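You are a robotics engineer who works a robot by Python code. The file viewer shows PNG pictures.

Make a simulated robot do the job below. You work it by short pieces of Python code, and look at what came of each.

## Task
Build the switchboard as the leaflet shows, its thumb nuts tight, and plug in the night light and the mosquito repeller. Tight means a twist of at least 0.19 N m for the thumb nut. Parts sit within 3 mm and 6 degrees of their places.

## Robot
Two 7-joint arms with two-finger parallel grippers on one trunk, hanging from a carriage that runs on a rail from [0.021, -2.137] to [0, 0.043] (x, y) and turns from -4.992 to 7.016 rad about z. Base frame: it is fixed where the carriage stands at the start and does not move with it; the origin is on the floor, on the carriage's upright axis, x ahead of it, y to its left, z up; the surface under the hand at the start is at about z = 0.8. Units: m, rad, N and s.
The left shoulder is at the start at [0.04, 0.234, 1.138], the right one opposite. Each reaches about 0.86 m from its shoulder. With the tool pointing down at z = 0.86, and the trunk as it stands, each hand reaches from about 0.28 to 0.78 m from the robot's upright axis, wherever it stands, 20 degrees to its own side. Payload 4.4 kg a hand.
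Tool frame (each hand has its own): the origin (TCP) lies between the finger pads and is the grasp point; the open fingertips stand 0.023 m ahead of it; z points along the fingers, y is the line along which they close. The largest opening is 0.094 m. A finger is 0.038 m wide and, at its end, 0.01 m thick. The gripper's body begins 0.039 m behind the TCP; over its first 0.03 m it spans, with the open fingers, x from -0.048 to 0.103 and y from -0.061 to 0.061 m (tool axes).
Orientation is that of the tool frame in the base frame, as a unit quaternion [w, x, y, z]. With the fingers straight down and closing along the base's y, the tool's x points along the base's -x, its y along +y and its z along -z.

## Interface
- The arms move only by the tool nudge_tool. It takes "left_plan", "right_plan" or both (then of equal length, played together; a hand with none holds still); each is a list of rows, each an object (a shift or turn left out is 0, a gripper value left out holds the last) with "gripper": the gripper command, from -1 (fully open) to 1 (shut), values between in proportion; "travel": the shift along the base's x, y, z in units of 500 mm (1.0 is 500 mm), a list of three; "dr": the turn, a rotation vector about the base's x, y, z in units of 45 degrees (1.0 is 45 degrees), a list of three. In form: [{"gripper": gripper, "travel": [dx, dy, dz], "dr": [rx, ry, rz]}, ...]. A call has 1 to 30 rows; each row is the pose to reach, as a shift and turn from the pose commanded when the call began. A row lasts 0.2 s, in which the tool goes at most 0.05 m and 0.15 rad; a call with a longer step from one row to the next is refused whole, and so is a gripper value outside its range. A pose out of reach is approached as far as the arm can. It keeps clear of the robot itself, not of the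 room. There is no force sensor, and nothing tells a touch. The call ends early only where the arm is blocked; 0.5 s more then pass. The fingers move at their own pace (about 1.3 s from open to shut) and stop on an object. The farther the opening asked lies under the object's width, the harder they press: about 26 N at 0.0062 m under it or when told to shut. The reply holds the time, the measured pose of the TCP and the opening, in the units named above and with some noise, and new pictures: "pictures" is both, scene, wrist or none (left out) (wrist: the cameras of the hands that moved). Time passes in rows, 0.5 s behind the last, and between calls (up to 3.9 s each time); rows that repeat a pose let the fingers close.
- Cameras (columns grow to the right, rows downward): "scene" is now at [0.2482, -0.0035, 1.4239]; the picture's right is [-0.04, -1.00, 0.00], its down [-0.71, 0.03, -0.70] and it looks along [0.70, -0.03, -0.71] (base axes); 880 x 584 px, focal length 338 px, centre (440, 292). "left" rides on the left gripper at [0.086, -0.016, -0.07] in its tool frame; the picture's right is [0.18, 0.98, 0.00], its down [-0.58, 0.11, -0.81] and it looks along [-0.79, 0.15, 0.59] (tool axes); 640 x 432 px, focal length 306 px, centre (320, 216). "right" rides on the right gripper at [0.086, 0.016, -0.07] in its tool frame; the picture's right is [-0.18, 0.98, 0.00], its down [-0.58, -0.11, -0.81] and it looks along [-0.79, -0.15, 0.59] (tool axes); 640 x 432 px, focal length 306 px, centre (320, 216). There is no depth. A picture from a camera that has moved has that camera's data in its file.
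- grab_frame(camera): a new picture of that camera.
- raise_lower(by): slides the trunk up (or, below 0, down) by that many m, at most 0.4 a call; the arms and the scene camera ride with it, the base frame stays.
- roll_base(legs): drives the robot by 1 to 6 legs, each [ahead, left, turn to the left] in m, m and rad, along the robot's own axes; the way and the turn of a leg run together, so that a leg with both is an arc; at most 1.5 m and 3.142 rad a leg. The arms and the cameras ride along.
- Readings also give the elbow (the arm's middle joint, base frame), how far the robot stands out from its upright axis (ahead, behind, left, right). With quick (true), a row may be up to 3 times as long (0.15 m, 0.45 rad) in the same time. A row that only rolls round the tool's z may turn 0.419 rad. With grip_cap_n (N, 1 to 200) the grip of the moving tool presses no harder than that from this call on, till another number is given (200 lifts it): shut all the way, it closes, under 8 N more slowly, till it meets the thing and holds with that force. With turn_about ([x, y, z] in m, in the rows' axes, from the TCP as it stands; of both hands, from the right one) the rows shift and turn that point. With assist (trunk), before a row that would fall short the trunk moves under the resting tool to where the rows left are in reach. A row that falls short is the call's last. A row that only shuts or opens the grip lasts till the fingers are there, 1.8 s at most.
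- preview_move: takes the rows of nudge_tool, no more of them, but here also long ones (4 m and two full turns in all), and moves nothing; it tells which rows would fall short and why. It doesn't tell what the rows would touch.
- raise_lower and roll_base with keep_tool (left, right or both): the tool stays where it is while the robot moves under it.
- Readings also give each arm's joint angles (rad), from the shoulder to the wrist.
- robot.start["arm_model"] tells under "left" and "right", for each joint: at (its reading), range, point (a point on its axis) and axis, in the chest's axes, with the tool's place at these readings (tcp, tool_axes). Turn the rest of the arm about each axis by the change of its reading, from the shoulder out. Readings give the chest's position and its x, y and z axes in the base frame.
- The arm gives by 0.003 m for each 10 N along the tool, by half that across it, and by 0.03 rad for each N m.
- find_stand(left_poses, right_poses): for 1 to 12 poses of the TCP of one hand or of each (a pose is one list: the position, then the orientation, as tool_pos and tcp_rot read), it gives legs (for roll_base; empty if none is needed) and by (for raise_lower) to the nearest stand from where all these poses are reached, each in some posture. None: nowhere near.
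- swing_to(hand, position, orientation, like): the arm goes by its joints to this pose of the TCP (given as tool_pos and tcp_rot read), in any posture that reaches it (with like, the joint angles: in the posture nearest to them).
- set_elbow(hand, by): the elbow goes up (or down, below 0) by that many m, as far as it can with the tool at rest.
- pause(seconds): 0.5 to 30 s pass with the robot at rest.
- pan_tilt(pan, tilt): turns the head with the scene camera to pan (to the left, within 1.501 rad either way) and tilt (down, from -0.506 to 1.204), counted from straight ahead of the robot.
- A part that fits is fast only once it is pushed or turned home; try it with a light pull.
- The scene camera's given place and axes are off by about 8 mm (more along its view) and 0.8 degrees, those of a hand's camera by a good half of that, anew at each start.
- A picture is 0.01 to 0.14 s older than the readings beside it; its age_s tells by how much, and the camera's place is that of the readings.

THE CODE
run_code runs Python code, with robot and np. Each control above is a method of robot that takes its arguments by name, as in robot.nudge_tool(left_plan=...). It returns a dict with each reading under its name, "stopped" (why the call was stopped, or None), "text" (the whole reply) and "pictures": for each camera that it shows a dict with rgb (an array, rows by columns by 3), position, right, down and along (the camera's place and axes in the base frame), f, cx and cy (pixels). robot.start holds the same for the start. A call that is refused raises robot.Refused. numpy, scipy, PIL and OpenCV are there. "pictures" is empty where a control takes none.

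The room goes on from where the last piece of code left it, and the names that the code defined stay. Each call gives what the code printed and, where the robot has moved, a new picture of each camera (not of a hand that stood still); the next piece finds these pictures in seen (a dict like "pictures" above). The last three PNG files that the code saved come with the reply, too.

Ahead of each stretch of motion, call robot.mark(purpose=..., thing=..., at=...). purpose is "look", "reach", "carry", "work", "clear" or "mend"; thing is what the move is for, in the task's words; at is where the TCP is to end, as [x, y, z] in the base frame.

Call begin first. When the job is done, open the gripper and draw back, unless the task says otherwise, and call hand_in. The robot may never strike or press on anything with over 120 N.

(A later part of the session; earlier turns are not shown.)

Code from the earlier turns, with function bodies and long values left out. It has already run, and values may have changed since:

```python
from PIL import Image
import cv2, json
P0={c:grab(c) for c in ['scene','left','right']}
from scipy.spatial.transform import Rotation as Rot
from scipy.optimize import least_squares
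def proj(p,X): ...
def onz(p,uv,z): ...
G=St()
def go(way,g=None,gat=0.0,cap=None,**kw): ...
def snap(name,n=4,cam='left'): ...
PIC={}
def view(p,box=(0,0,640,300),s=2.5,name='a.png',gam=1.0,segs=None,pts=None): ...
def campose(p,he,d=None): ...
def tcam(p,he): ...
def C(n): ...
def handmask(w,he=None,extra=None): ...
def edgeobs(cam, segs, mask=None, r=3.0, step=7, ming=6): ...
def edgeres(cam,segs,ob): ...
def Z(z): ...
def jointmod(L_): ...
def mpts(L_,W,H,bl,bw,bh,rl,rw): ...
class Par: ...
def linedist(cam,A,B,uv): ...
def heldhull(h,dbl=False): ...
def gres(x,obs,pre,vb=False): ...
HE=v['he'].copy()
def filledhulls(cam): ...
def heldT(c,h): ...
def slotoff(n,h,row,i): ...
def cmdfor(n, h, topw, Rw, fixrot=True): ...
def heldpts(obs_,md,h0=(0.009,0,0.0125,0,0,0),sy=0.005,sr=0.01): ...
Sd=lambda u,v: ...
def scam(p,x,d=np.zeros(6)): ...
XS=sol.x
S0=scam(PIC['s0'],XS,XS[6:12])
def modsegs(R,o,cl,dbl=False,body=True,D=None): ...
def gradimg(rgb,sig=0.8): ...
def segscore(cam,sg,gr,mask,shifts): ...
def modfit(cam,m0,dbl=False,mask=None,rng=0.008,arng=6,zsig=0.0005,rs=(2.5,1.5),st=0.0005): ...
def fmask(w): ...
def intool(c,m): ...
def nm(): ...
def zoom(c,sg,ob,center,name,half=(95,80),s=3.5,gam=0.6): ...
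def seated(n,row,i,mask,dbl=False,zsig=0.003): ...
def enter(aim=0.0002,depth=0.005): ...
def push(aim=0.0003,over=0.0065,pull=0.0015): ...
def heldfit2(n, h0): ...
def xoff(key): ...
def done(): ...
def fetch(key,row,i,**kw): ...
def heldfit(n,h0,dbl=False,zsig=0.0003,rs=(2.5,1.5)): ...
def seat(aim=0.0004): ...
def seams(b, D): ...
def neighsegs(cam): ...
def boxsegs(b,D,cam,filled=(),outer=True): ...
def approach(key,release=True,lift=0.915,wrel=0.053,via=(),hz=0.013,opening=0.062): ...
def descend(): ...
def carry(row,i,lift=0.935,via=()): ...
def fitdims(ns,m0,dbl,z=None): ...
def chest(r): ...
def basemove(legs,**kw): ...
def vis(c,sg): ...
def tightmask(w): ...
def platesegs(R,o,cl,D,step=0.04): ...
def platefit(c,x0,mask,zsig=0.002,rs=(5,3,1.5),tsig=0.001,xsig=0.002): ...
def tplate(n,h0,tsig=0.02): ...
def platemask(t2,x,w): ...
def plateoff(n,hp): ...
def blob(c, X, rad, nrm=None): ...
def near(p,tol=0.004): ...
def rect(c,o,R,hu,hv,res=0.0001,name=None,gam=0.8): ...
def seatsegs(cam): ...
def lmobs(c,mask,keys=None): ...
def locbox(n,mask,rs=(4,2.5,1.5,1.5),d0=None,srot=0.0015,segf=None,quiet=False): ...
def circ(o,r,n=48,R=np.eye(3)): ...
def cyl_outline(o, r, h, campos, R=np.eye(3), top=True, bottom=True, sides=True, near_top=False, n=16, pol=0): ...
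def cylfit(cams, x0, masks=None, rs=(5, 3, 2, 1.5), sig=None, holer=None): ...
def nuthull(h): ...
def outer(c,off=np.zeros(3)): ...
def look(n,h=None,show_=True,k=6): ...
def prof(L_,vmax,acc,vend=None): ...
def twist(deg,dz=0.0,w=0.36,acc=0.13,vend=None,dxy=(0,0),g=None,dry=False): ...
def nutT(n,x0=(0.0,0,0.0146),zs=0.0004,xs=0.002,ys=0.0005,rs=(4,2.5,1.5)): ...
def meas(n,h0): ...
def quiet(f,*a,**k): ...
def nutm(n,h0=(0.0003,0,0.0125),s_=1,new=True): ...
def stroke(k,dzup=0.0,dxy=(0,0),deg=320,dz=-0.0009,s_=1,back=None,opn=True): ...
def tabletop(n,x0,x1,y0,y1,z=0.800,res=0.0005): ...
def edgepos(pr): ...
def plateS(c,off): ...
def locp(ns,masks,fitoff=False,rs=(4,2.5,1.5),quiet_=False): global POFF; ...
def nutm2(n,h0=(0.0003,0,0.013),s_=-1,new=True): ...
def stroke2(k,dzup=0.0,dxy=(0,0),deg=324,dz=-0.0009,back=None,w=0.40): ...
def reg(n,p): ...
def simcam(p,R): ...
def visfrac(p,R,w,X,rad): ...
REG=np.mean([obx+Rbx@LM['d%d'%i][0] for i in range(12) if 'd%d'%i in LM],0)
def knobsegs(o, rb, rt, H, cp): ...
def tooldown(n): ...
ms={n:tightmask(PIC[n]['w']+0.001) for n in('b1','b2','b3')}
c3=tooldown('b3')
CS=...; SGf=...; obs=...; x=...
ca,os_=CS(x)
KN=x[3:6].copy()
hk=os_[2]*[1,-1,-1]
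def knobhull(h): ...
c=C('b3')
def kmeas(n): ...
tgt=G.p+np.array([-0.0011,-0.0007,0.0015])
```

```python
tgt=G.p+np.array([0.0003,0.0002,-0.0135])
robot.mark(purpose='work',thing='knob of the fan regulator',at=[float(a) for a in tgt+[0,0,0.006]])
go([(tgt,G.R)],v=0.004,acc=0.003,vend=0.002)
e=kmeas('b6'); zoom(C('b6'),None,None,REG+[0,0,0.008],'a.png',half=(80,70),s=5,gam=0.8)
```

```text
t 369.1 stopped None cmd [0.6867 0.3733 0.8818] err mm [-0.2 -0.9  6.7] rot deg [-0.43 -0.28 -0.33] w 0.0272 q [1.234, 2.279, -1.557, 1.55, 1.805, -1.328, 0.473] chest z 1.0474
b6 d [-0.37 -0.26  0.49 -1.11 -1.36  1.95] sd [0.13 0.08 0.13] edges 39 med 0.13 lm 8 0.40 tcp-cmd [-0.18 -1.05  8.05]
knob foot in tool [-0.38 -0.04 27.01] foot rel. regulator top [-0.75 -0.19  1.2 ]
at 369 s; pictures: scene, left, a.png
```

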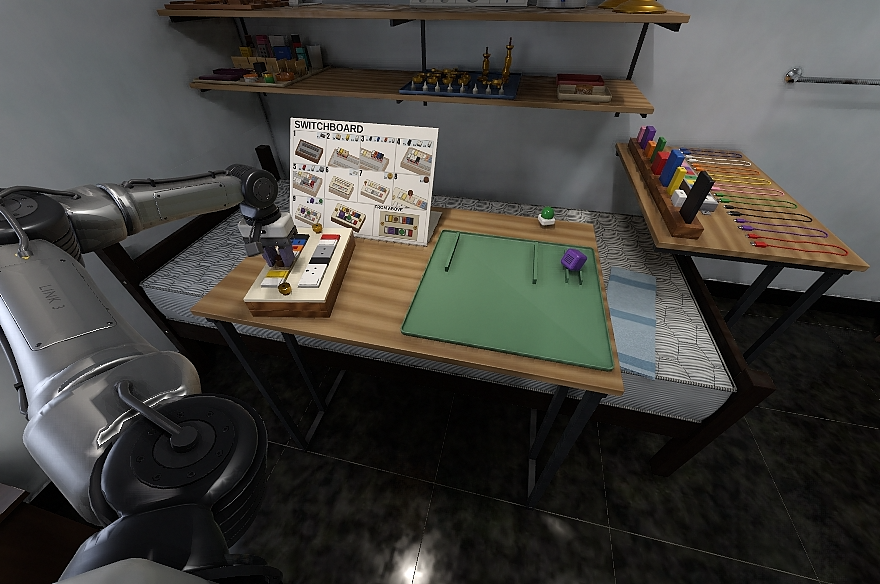

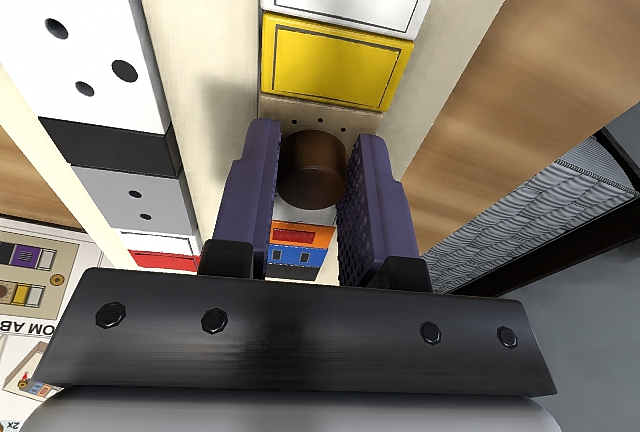

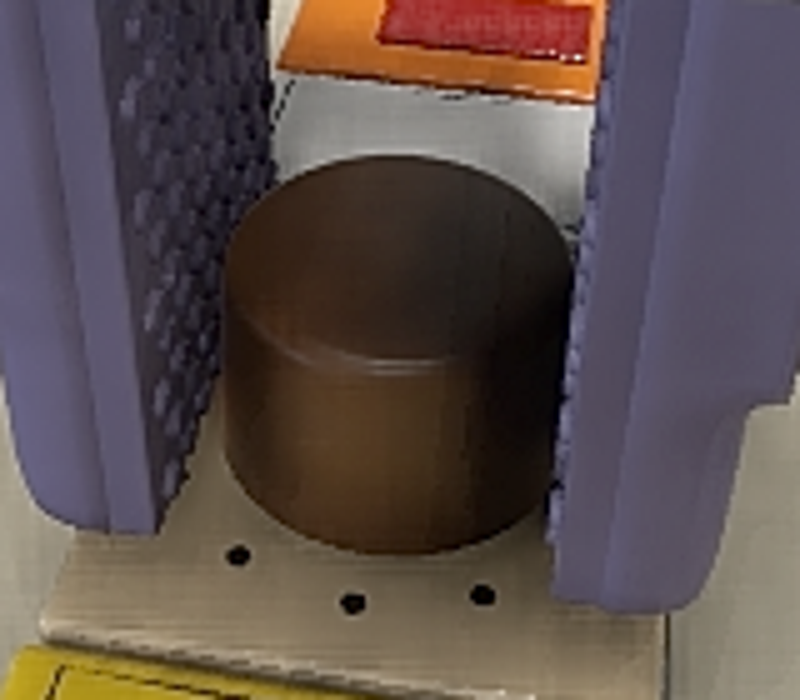

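```python
go([(G.p+np.array([0,0,0.0085]),G.R)],v=0.004,acc=0.003)
e=kmeas('b7')
```

```text
t 369.9 stopped None cmd [0.6867 0.3733 0.8903] err mm [-0.3 -1.  -2. ] rot deg [-0.17 -0.59 -0.21] w 0.0265 q [1.232, 2.281, -1.555, 1.552, 1.801, -1.326, 0.475] chest z 1.0469
b7 d [ 0.2  -0.02  0.76 -1.74 -1.96  1.63] sd [0.13 0.08 0.13] edges 39 med 0.09 lm 8 0.40 tcp-cmd [-0.15 -1.09 -0.81]
knob foot in tool [-0.26 -0.06 26.69] foot rel. regulator top [-0.74 -0.21  1.16]
at 370 s; pictures: scene
```

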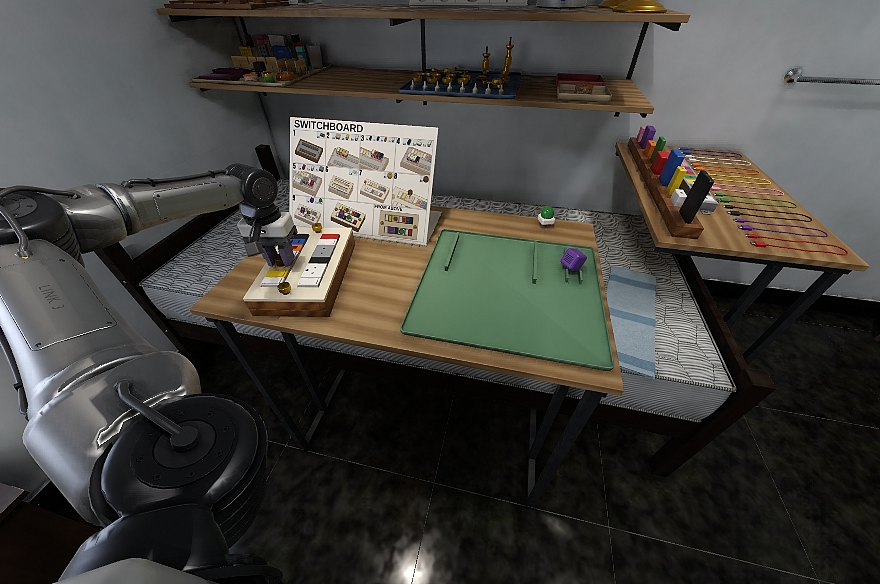

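```python
XR=np.array([0.90,-0.285,0.84]); cand=[]
for n in PIC:
    p=PIC[n]
    if 'cmd' in p and p['rgb'].shape[0]==432 and not n.startswith('r'):
        try: c=C(n)
        except Exception: continue
        if (XR-c['position'])@c['along']<0.05: continue
        u=proj(c,XR)
        if 10<u[0]<630 and 10<u[1]<420 and handmask(p['w'])[int(u[1]),int(u[0])]==0: cand.append((round(np.linalg.norm(XR-c['position']),3),n,c['position'].round(2)))
for a in sorted(cand,key=lambda a:a[0])[:20]: print(a)
tiles=[]
for d_,n,_ in sorted(cand,key=lambda a:a[0])[:12]:
    c=C(n); u=proj(c,XR); hs=int(0.06*306/((XR-c['position'])@c['along'])); im=Image.fromarray(c['rgb']).crop((int(u[0])-hs,int(u[1])-hs,int(u[0])+hs,int(u[1])+hs)).rotate(180).resize((300,300),Image.BICUBIC); im=np.array(im); cv2.putText(im,n,(5,20),0,0.7,(255,255,0),2); tiles.append(im)
while len(tiles)%4: tiles.append(np.zeros_like(tiles[0]))
Image.fromarray(np.vstack([np.hstack(tiles[i:i+4]) for i in range(0,len(tiles),4)])).save('a.png')
```

```text
(np.float64(0.169), 'p36', array([ 0.81, -0.2 ,  0.96]))
(np.float64(0.293), 'b1', array([ 0.72, -0.12,  1.  ]))
(np.float64(0.349), 'p22', array([ 0.63, -0.08,  0.92]))
(np.float64(0.36), 'p21', array([ 0.63, -0.08,  0.96]))
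at 370 s; pictures: a.png
```

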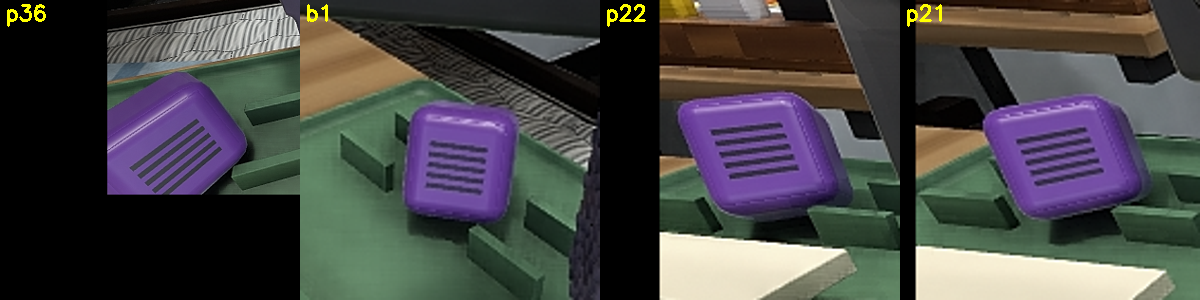

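```python
def purple(im):
    im=im.astype(np.float32)+1; r,g,b=im[...,0],im[...,1],im[...,2]; return (b-g)/(b+g+20)
cand=[]
allc={n:C(n) for n in PIC if 'cmd' in PIC[n] and PIC[n]['rgb'].shape[0]==432 and not n.startswith('r')}
allc['R0']=P0['right']; allc['s8']=scam(PIC['s8'],XS); allc['S0']=S0
for n,c in allc.items():
    dep=(XR-c['position'])@c['along']
    if dep<0.05: continue
    u=proj(c,XR); hs=int(0.04*c['f']/dep); H_,W_=c['rgb'].shape[:2]
    x0,x1,y0,y1=max(int(u[0])-hs,0),min(int(u[0])+hs,W_),max(int(u[1])-hs,0),min(int(u[1])+hs,H_)
    if x1<=x0 or y1<=y0: continue
    a=(purple(c['rgb'][y0:y1,x0:x1])>0.3).sum()
    if a>150: cand.append((int(a),n))
cand.sort(reverse=True); print(cand)
tiles=[]
for d_,n in cand[:12]:
    c=allc[n]; u=proj(c,XR); hs=int(0.06*c['f']/((XR-c['position'])@c['along'])); im=Image.fromarray(c['rgb']).crop((int(u[0])-hs,int(u[1])-hs,int(u[0])+hs,int(u[1])+hs)).rotate(0 if n in('s8','S0') else 180).resize((330,330),Image.BICUBIC); im=np.array(im); cv2.putText(im,n+str(c['position'].round(2)),(5,20),0,0.55,(255,255,0),2); tiles.append(im)
while len(tiles)%4: tiles.append(np.zeros_like(tiles[0]))
Image.fromarray(np.vstack([np.hstack(tiles[i:i+4]) for i in range(0,len(tiles),4)])).save('a.png')
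```

```text
[(7128, 'p36'), (6496, 'p37'), (2148, 'p22'), (1800, 'p21'), (1224, 'b1'), (1090, 'o2'), (1000, 'o1'), (272, 's8'), (267, 'R0'), (179, 'p6')]
at 370 s; pictures: a.png
```

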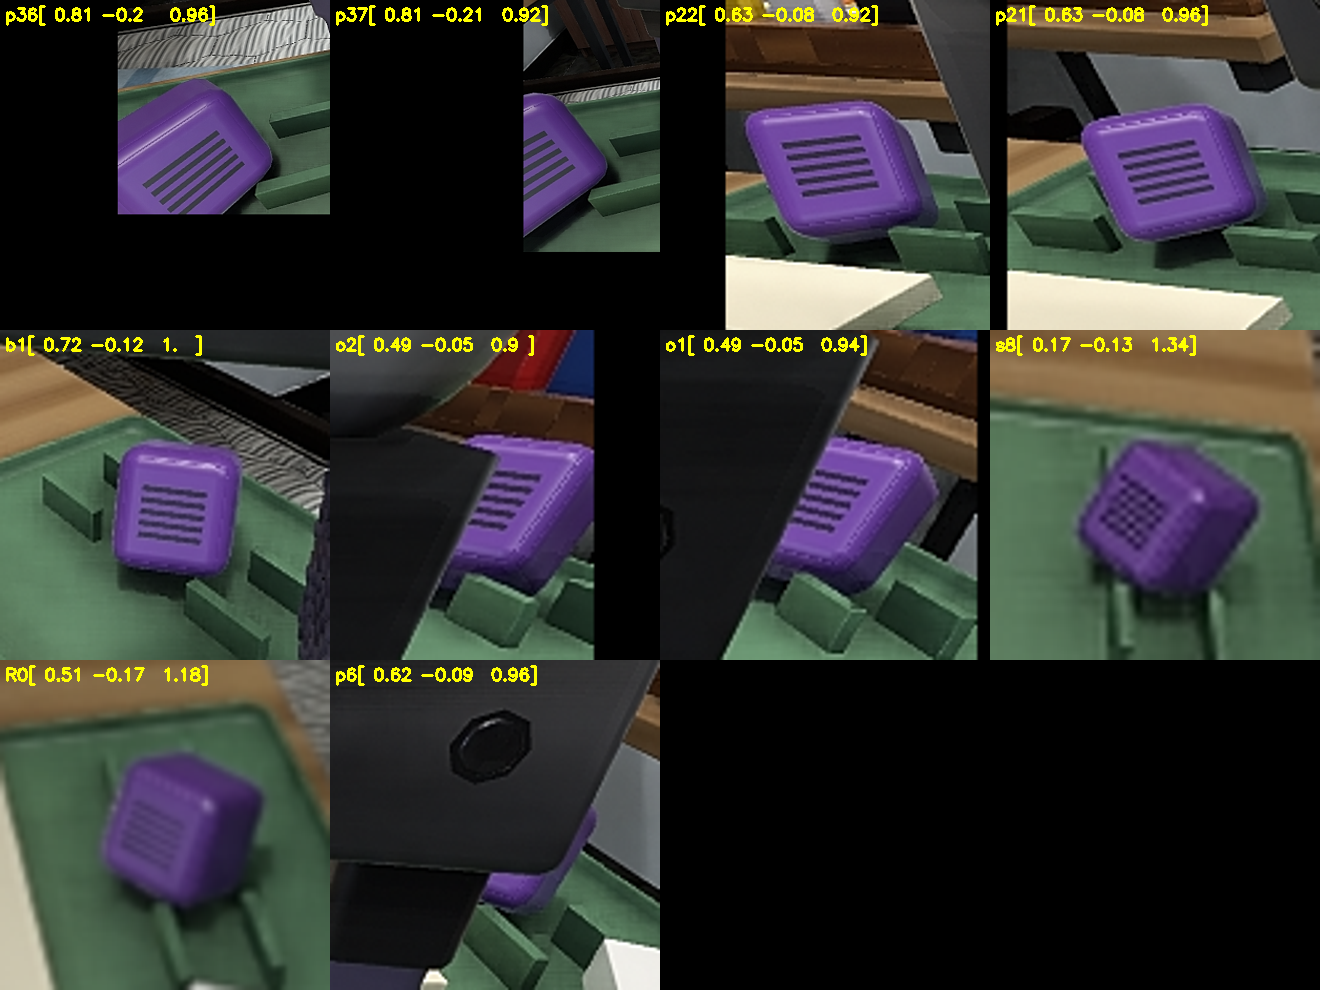

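```python
def rays(c,uv):
    d=c['along']+((uv[:,0]-c['cx'])/c['f'])[:,None]*c['right']+((uv[:,1]-c['cy'])/c['f'])[:,None]*c['down']; return d/np.linalg.norm(d,axis=1)[:,None]
def raybox(o,d,half):
    # least signed distance along rays to a box (centre 0)
    t0=-(d@o); lo=t0-0.06; hi=t0+0.06
    def sd(t):
        q=np.abs(o+t[:,None]*d)-half; return np.linalg.norm(np.maximum(q,0),axis=1)+np.minimum(q.max(1),0)
    for i in range(36):
        a=lo+(hi-lo)*0.382; b=lo+(hi-lo)*0.618; k=sd(a)<sd(b); hi=np.where(k,b,hi); lo=np.where(k,lo,a)
    t=(lo+hi)/2; return sd(t),t
def contour(c,X,rad,score,thr,mask=None,up=4,step=6):
    dep=(X-c['position'])@c['along']; u=proj(c,X); hs=int(rad*c['f']/dep*1.6); H_,W_=c['rgb'].shape[:2]
    x0,x1,y0,y1=max(int(u[0])-hs,0),min(int(u[0])+hs,W_),max(int(u[1])-hs,0),min(int(u[1])+hs,H_)
    im=cv2.resize(c['rgb'][y0:y1,x0:x1].astype(np.float32),None,fx=up,fy=up,interpolation=cv2.INTER_LINEAR); b=(score(im)>thr).astype(np.uint8)
    cs_,_=cv2.findContours(b,cv2.RETR_EXTERNAL,cv2.CHAIN_APPROX_NONE); k=max(cs_,key=cv2.contourArea)[::step,0].astype(float); uv=(k+0.5)/up+[x0,y0]
    ok=(uv[:,0]>2)&(uv[:,0]<W_-2)&(uv[:,1]>2)&(uv[:,1]<H_-2)
    if mask is not None: ok&=mask[uv[:,1].astype(int),uv[:,0].astype(int)]==0
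    return uv[ok]
def adj(c,d):
    q=dict(c); q['position']=c['position']+d[:3]; Rr=Rot.from_rotvec(d[3:6]).as_matrix()
    for k in('right','down','along'): q[k]=Rr@c[k]
    return q
def RepR(x): return Rot.from_euler('z',x[3]).as_matrix()@Rot.from_euler('x',x[4]).as_matrix()@Rot.from_euler('y',x[5]).as_matrix()
def grille(o,R,g):
    S_=[]
    for k in range(-2,3):
        for s in(-1,1): S_.append((o+R@[-g[0]*0.95,g[3]+k*g[1]+s*g[2],0],o+R@[g[0]*0.95,g[3]+k*g[1]+s*g[2],0],s*R[:,1],1))
    return S_
def silres(c,uv,o,R,dm):
    cen=o-R[:,2]*dm[2]/2; sd,t=raybox(R.T@(c['position']-cen),rays(c,uv)@R,np.array(dm[:3])/2-dm[3]); return (sd-dm[3])*c['f']/t
def boxwire(o,R,dm):
    S_=[]; a,b,h=dm[0]/2,dm[1]/2,dm[2]; P_=lambda x,y,z:o+R@[x,y,z]
    for z in(0,-h):
        for s in(-1,1): S_+=[(P_(-a,s*b,z),P_(a,s*b,z)),(P_(s*a,-b,z),P_(s*a,b,z))]
    return S_+[(P_(s*a,t*b,0),P_(s*a,t*b,-h)) for s in(-1,1) for t in(-1,1)]
vn=['b1','p36','p37','p22','p21','o1','o2','s8','R0']
con={n:contour(allc[n],XR,0.04,purple,0.17,handmask(PIC[n]['w']) if n in PIC and n!='s8' else None,step=10 if n in('p36','p37') else 5) for n in vn}
sgc={n:(np.r_[[0.001]*3,[0.002]*3] if n not in('s8','R0') else np.r_[[0.002]*3,[0.002]*3] if n=='s8' else np.r_[[0.004]*3,[0.008]*3]) for n in vn}
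x=np.r_[0.893,-0.275,0.85,np.radians(-137),np.radians(45),0,0.044,0.044,0.040,0.006,0.012,0.0045,0.001,0,np.zeros(6*len(vn))]
def f(x,gob=None):
    R=RepR(x); out=[]
    for i,n in enumerate(vn):
        d=x[14+6*i:20+6*i]; c=adj(allc[n],d); e=silres(c,con[n],x[:3],R,x[6:10])/0.7; out+=[e/(1+e**2)**0.4,d/sgc[n]]
        if gob and n in gob: e=edgeres(c,grille(x[:3],R,x[10:14]),gob[n])/0.5; out.append(e/(1+e**2)**0.4)
    out.append((x[10:14]-[0.012,0.0045,0.001,0])/0.002); return np.concatenate(out)
x=least_squares(f,x,x_scale=0.001,max_nfev=25).x; print(x[:3],np.degrees(x[3:6]),x[6:10]*1000, RepR(x))
def showrep(x,names,name='a.png'):
    tiles=[]; R=RepR(x)
    for n in names:
        i=vn.index(n); c=adj(allc[n],x[14+6*i:20+6*i]); u=proj(c,XR); hs=int(0.055*c['f']/((XR-c['position'])@c['along'])); bx=(int(u[0])-hs,int(u[1])-hs,int(u[0])+hs,int(u[1])+hs)
        view(c,bx,400/(2*hs),'t.png',1.0,boxwire(x[:3],R,x[6:10])+[a[:2] for a in grille(x[:3],R,x[10:14])],con[n]); tiles.append(cv2.resize(np.array(Image.open('t.png')),(400,400)))
    Image.fromarray(np.vstack([np.hstack(tiles[:3]),np.hstack(tiles[3:6])])).save(name)
showrep(x,['b1','p36','p22','o1','s8','R0']); xr=x
```

```text
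[ 0.8968 -0.2899  0.8361] [-144.5938   68.3419    9.2421] [1115.9637 1127.5562   -0.0004  532.5019] [[-0.718   0.2138 -0.6624]
 [-0.6935 -0.3008  0.6546]
 [-0.0593  0.9294  0.3643]]
at 370 s; pictures: t.png, a.png
```

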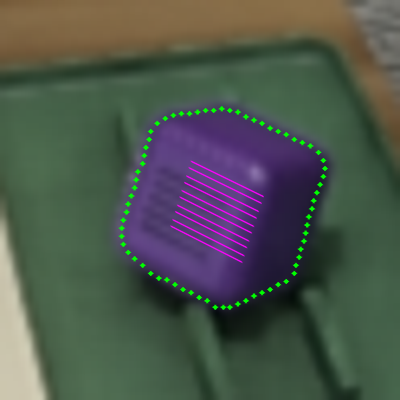

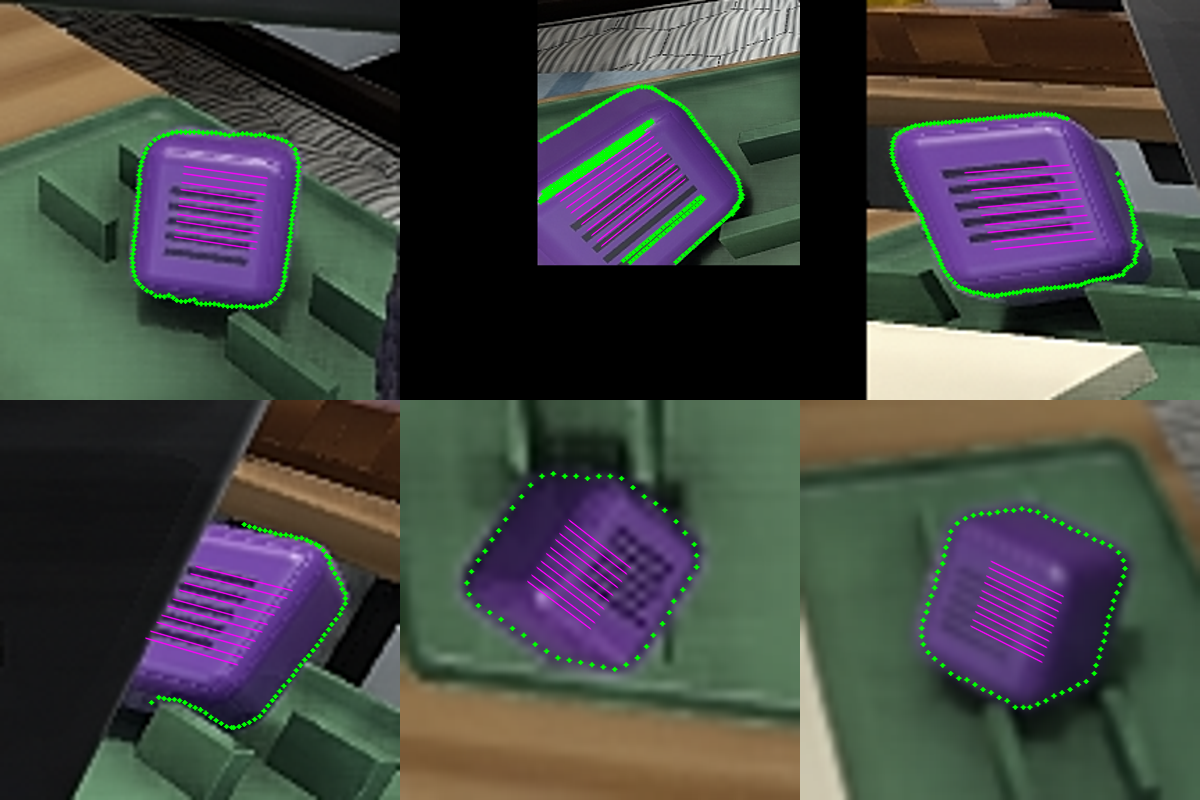

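```python
def convexonly(uv,tol=0.6):
    hl=cv2.convexHull(uv.astype(np.float32)); return uv[[cv2.pointPolygonTest(hl,(float(a),float(b)),True)<tol for a,b in uv]]
con={n:convexonly(contour(allc[n],XR,0.04,purple,0.12,handmask(PIC[n]['w']) if n in PIC and n!='s8' else None,step=10 if n in('p36','p37') else 5)) for n in vn}
x=np.r_[0.890,-0.272,0.85,np.radians(-137),np.radians(50),0,0.044,0.044,0.040,0.006,0.012,0.0045,0.001,0,np.zeros(6*len(vn))]; xi=x.copy()
def f(x,gob=None):
    R=RepR(x); out=[]
    for i,n in enumerate(vn):
        d=x[14+6*i:20+6*i]; c=adj(allc[n],d); e=silres(c,con[n],x[:3],R,x[6:10])/0.8; out+=[e/(1+e**2)**0.3,d/sgc[n]]
        if gob and n in gob: e=edgeres(c,grille(x[:3],R,x[10:14]),gob[n])/0.5; out.append(e/(1+e**2)**0.35)
    out+=[(x[10:14]-xi[10:14])/0.002,(x[6:10]-xi[6:10])/[0.004,0.004,0.005,0.001],[x[5]/0.01]]; return np.concatenate(out)
x=least_squares(f,x,x_scale=0.001,max_nfev=25).x; print(x[:3],np.degrees(x[3:6]),x[6:10]*1000, RepR(x))
showrep(x,['b1','p36','p22','o1','s8','R0']); xr=x
```

```text
[ 0.8846 -0.2752  0.8425] [-139.6773   67.4552    0.0492] [40.808  43.302  40.4044  7.9995] [[-0.7619  0.2481 -0.5983]
 [-0.6477 -0.2923  0.7036]
 [-0.0003  0.9236  0.3834]]
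at 370 s; pictures: t.png, a.png
```

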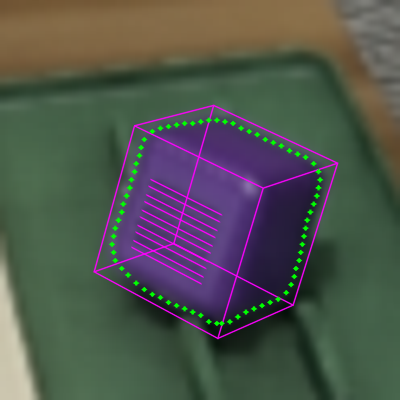

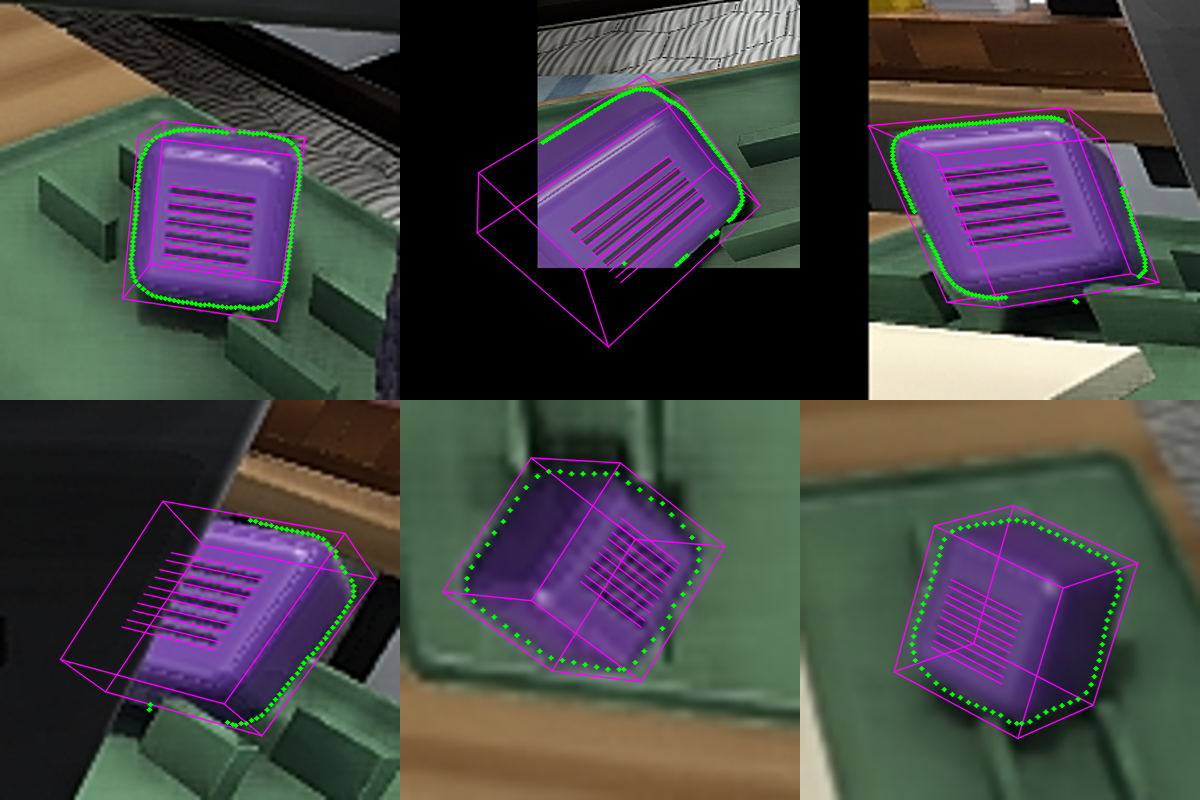

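```python
_k=np.arange(1500)+0.5; SPH=np.c_[np.sqrt(1-(1-2*_k/1500)**2)*np.cos(_k*2.399963),np.sqrt(1-(1-2*_k/1500)**2)*np.sin(_k*2.399963),1-2*_k/1500]
def rbpts(dm): return np.sign(SPH)*(np.array(dm[:3])/2-dm[3])+SPH*dm[3]-[0,0,dm[2]/2]
def silobs(c,o,R,dm,mask,r_,step=5,ming=4):
    P_=o+rbpts(dm)@R.T; uv=proj(c,P_); hl=cv2.convexHull(uv.astype(np.float32),returnPoints=False)[:,0]; keep=[hl[0]]
    for i in hl[1:]:
        if np.linalg.norm(uv[i]-uv[keep[-1]])>4.2: keep.append(i)
    cen=P_.mean(0); S_=[(P_[a],P_[b],(P_[a]+P_[b])/2-cen,0) for a,b in zip(keep,keep[1:]+keep[:1])]
    ob=edgeobs(c,S_,mask,r_,step=step,ming=ming); return np.array([a[2] for a in ob]).reshape(-1,2)
x=xr.copy(); msk={n:(handmask(PIC[n]['w']) if n in PIC and n!='s8' else None) for n in vn}
for it,r_ in enumerate((2.0,2.0,1.5,1.5)):
    R=RepR(x); cams_={n:adj(allc[n],x[14+6*i:20+6*i]) for i,n in enumerate(vn)}
    gob={n:edgeobs(cams_[n],grille(x[:3],R,x[10:14]),msk[n],1.5 if n not in('p36','p37') else 2.5,step=6,ming=6) for n in('b1','p36','p37','p22','p21')}
    if it>0: con={n:silobs(cams_[n],x[:3],R,x[6:10],msk[n],r_*(2 if n in('p36','p37','p22','p21','o1','o2') else 1.2)) for n in vn}
    x=least_squares(f,x,x_scale=0.001,max_nfev=12,args=(gob,)).x; print(x[:3],np.degrees(x[3:6]).round(2),(x[6:14]*1000).round(2),[len(g) for g in gob.values()])
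R=RepR(x); print('lowest',(x[:3]+rbpts(x[6:10])@R.T)[:,2].min(), (x[14:].reshape(-1,6)*1000).round(1))
showrep(x,['b1','p36','p22','o1','s8','R0']); xr=x
```

```text
[ 0.8851 -0.2758  0.8427] [-139.71   65.77    0.13] [40.79 43.47 39.21  7.55 11.75  3.98  0.97 -0.06] [32, 88, 37, 55, 50]
[ 0.8855 -0.276   0.8427] [-139.68   65.23    0.  ] [41.48 43.52 41.57  7.84 11.97  3.98  0.97 -0.04] [40, 135, 80, 50, 50]
[ 0.8855 -0.2759  0.8427] [-139.69   65.19    0.02] [41.46 43.54 41.48  7.87 12.    3.98  0.97 -0.05] [40, 137, 78, 53, 50]
[ 0.8855 -0.276   0.8427] [-139.69   65.14    0.01] [41.45 43.56 41.57  7.87 12.    3.98  0.97 -0.06] [40, 137, 79, 54, 50]
lowest 0.8080195513220315 [[-0.1 -0.4  0.3 -0.4 -0.2 -0.4]
 [ 0.4  0.3 -0.7  0.4 -0.   0.1]
 [-0.4  0.1 -0.1  0.2  0.5  0. ]
 [-0.   0.2 -0.   0.1 -0.   0.1]
 [ 0.4  0.1  0.1 -0.4 -0.6  0.6]
 [-0.2 -0.3  0.5 -0.6 -0.7 -0.6]
 [-0.   0.1 -0.1  0.1  0.1  0.1]
 [-0.2 -0.2 -0.1 -0.1  0.1 -0.2]
 [-0.8  0.8 -1.4  1.7  3.   1.4]]
at 370 s; pictures: t.png, a.png
```

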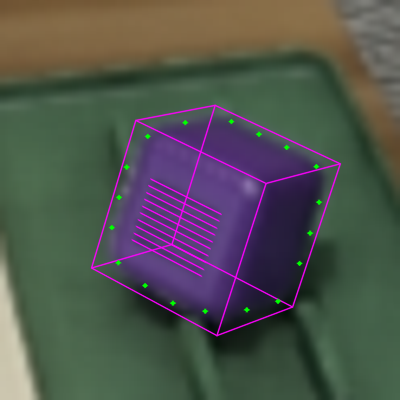

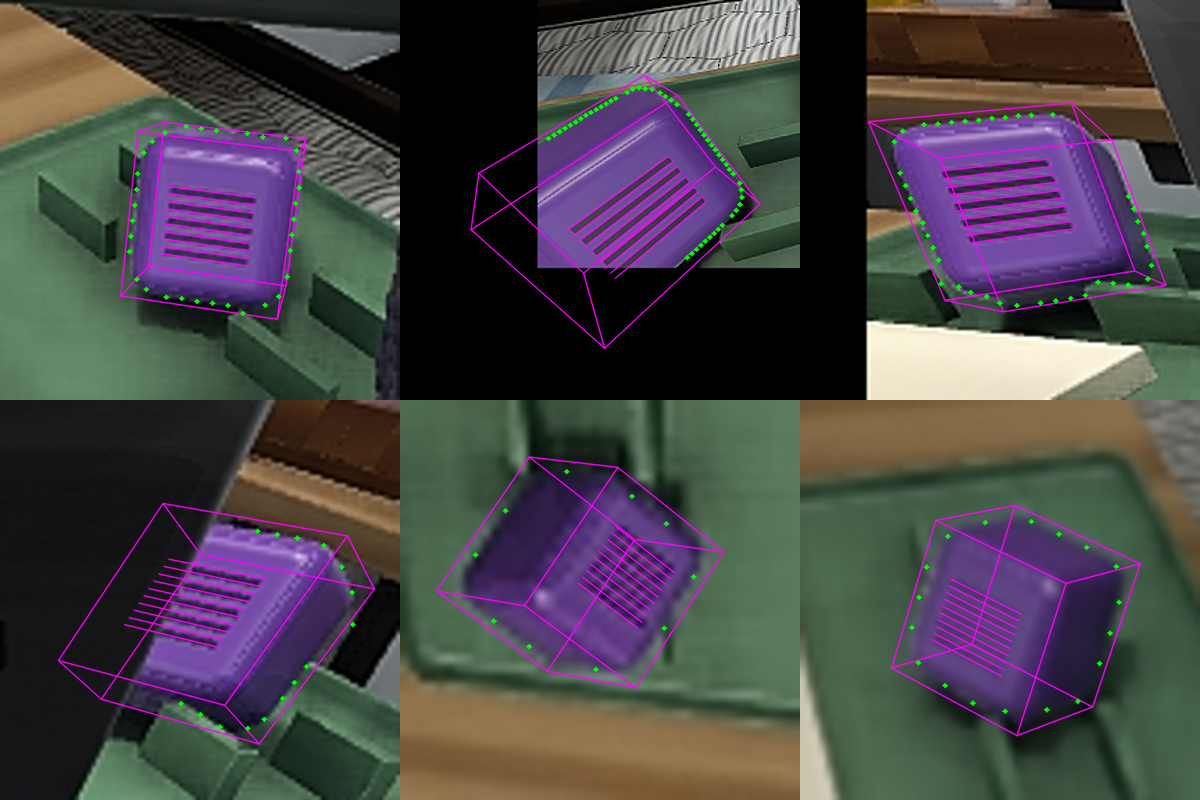

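```python
cams_={n:adj(allc[n],xr[14+6*i:20+6*i]) for i,n in enumerate(vn)}
fb1=view(cams_['b1'],(230,150,360,270),8,'a.png',0.8)
f36=view(cams_['p36'],(420,250,640,432),5,'b.png',0.8)
f22=view(cams_['p22'],tuple(int(a) for a in np.r_[proj(cams_['p22'],XR)-[90,70],proj(cams_['p22'],XR)+[60,50]]),7,'c.png',0.8)
```

```text
at 370 s; pictures: a.png, b.png, c.png
```

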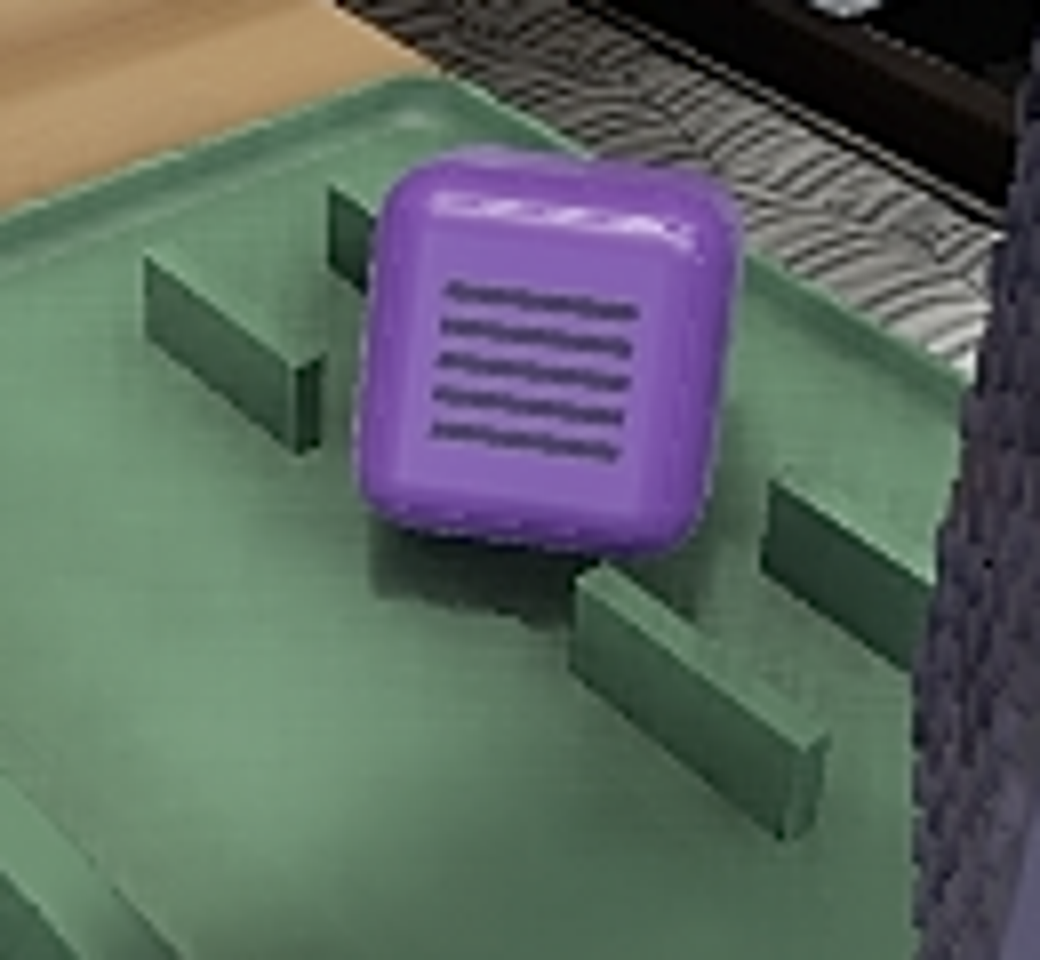

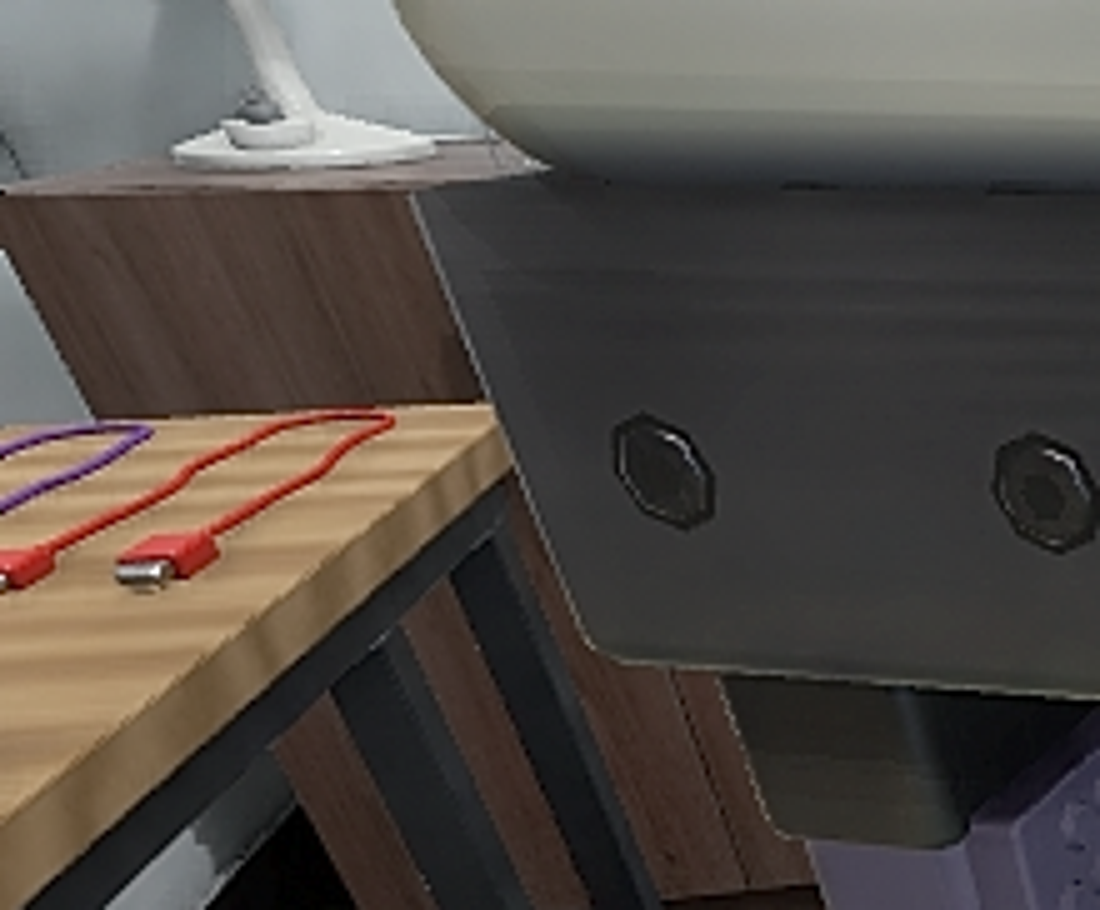

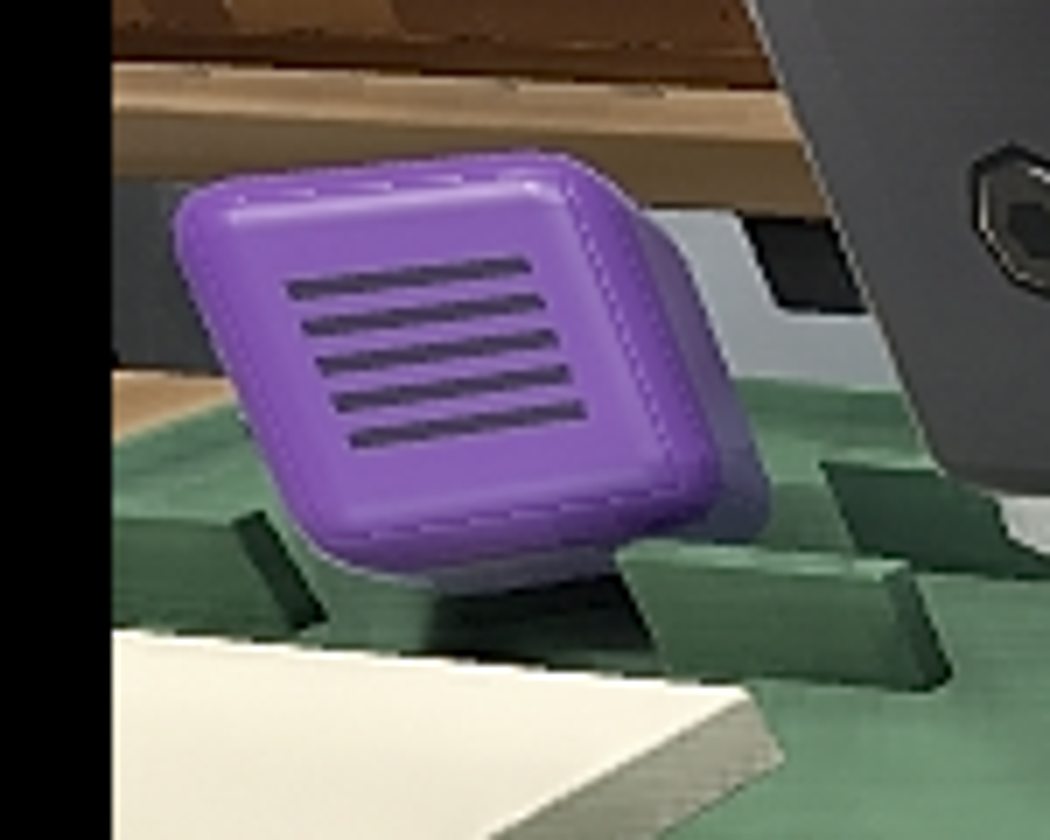

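```python
cb=cams_['b1']
for nm_,bot,top_ in [('A far end',(571,665),(578,580)),('A near end',(790,842),(806,755)),('B far end',(761,568),(772,482)),('C near end',(300,455),(296,368)),('C far end',(144,335),(146,255)),('D far',(329,262),(331,190))]:
    Xb=onz(cb,fb1(*bot),0.804); d=rays(cb,np.array([fb1(*top_)]))[0]; t=(Xb[:2]-cb['position'][:2])@d[:2]/(d[:2]@d[:2]); print(nm_,Xb.round(4),'top z',(cb['position']+t*d).round(4))
print('A width',onz(cb,fb1(830,737),0.82),onz(cb,fb1(806,755),0.82))
XN=np.array([1.097,-0.224,0.835]); cand=[]
green=lambda im:(im[...,1].astype(float)-np.maximum(im[...,0],im[...,2]))/(im[...,1]+20.0)
for n,c in allc.items():
    dep=(XN-c['position'])@c['along']
    if dep<0.05: continue
    u=proj(c,XN); hs=int(0.03*c['f']/dep); H_,W_=c['rgb'].shape[:2]
    x0,x1,y0,y1=max(int(u[0])-hs,0),min(int(u[0])+hs,W_),max(int(u[1])-hs,0),min(int(u[1])+hs,H_)
    if x1<=x0 or y1<=y0: continue
    a=(green(c['rgb'][y0:y1,x0:x1])>0.36).sum()
    if a>25: cand.append((int(a),n))
cand.sort(reverse=True); print(cand)
tiles=[]
for d_,n in cand[:12]:
    c=allc[n]; u=proj(c,XN); hs=int(0.06*c['f']/((XN-c['position'])@c['along'])); im=Image.fromarray(c['rgb']).crop((int(u[0])-hs,int(u[1])-hs,int(u[0])+hs,int(u[1])+hs)).rotate(0 if n in('s8','S0') else 180).resize((330,330),Image.BICUBIC); im=np.array(im); cv2.putText(im,n+str(c['position'].round(2)),(5,20),0,0.55,(255,255,0),2); tiles.append(im)
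while len(tiles)%4: tiles.append(np.zeros_like(tiles[0]))
Image.fromarray(np.vstack([np.hstack(tiles[i:i+4]) for i in range(0,len(tiles),4)])).save('a.png')
```

```text
A far end [ 0.8767 -0.2777  0.804 ] top z [ 0.8767 -0.2777  0.8172]
A near end [ 0.8401 -0.2778  0.804 ] top z [ 0.84   -0.2779  0.8172]
B far end [ 0.8764 -0.3093  0.804 ] top z [ 0.8765 -0.3092  0.8176]
C near end [ 0.9302 -0.2763  0.804 ] top z [ 0.9305 -0.2759  0.8182]
C far end [ 0.9669 -0.2753  0.804 ] top z [ 0.9665 -0.276   0.8175]
D far [ 0.9671 -0.3085  0.804 ] top z [ 0.967  -0.3087  0.8165]
A width [ 0.8385 -0.2796  0.82  ] [ 0.8381 -0.2755  0.82  ]
[(686, 'p31'), (517, 'p32'), (435, 'p57'), (418, 'p56'), (146, 'R0'), (109, 's8'), (96, 'S0'), (52, 'l2'), (42, 'l1')]
at 370 s; pictures: a.png
```

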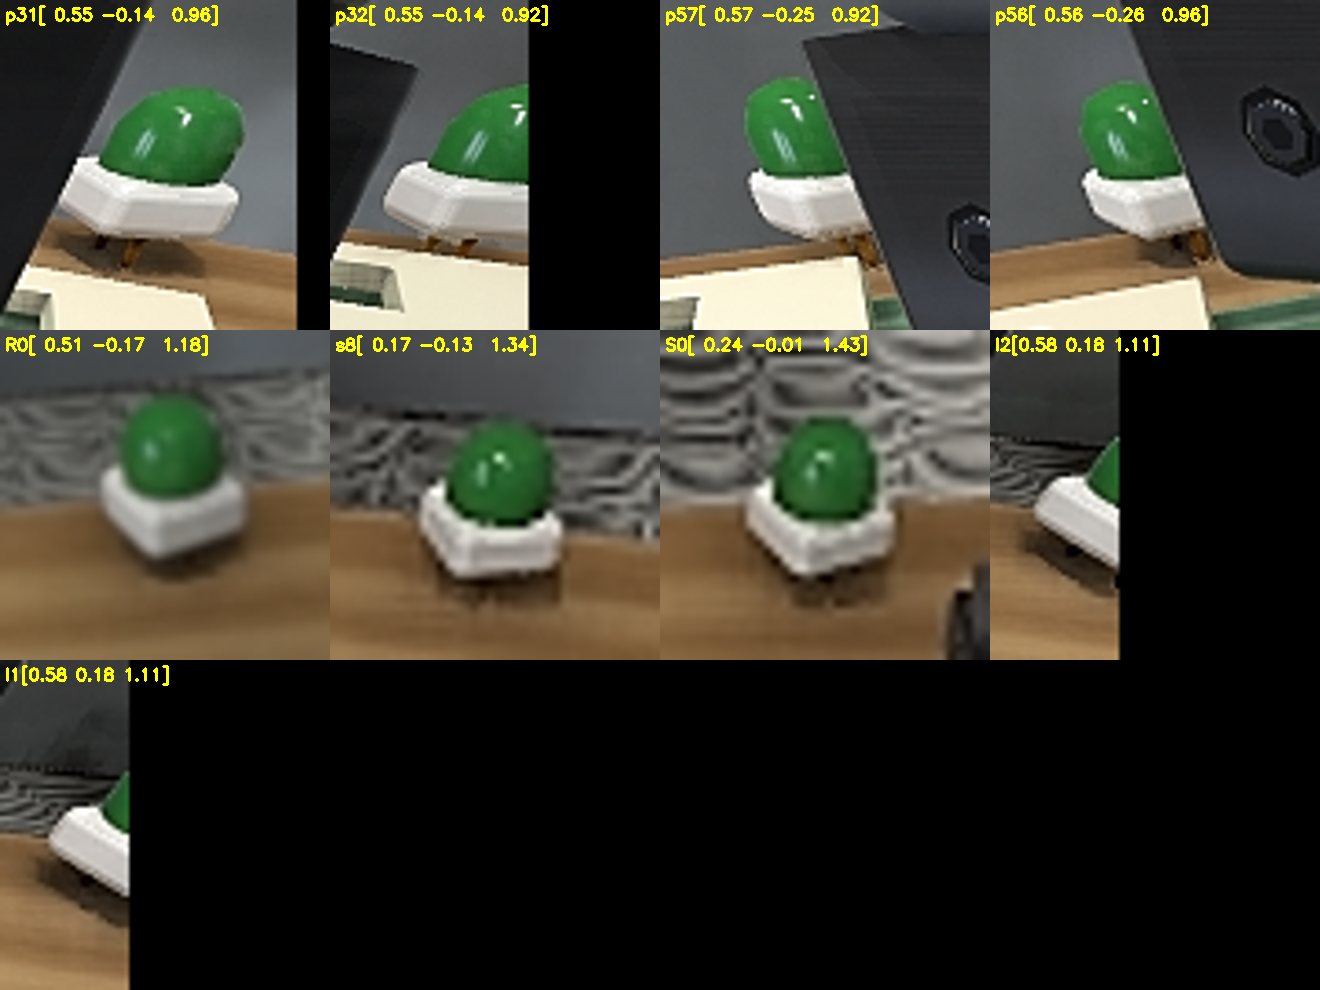

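```python
FN={}
def big(n,name,half=0.05,S_=900):
    c=allc[n]; u=proj(c,XN); hs=int(half*c['f']/((XN-c['position'])@c['along'])); bx=(int(u[0])-hs,int(u[1])-hs,int(u[0])+hs,int(u[1])+hs)
    FN[n]=view(c,bx,S_/(2*hs),name,0.9); print(n,bx)
big('p31','a.png'); big('p57','b.png'); big('p32','c.png')
```

```text
p31 (-2, 281, 74, 357)
p57 (513, 322, 589, 398)
p32 (-31, 310, 51, 392)
at 370 s; pictures: a.png, b.png, c.png
```

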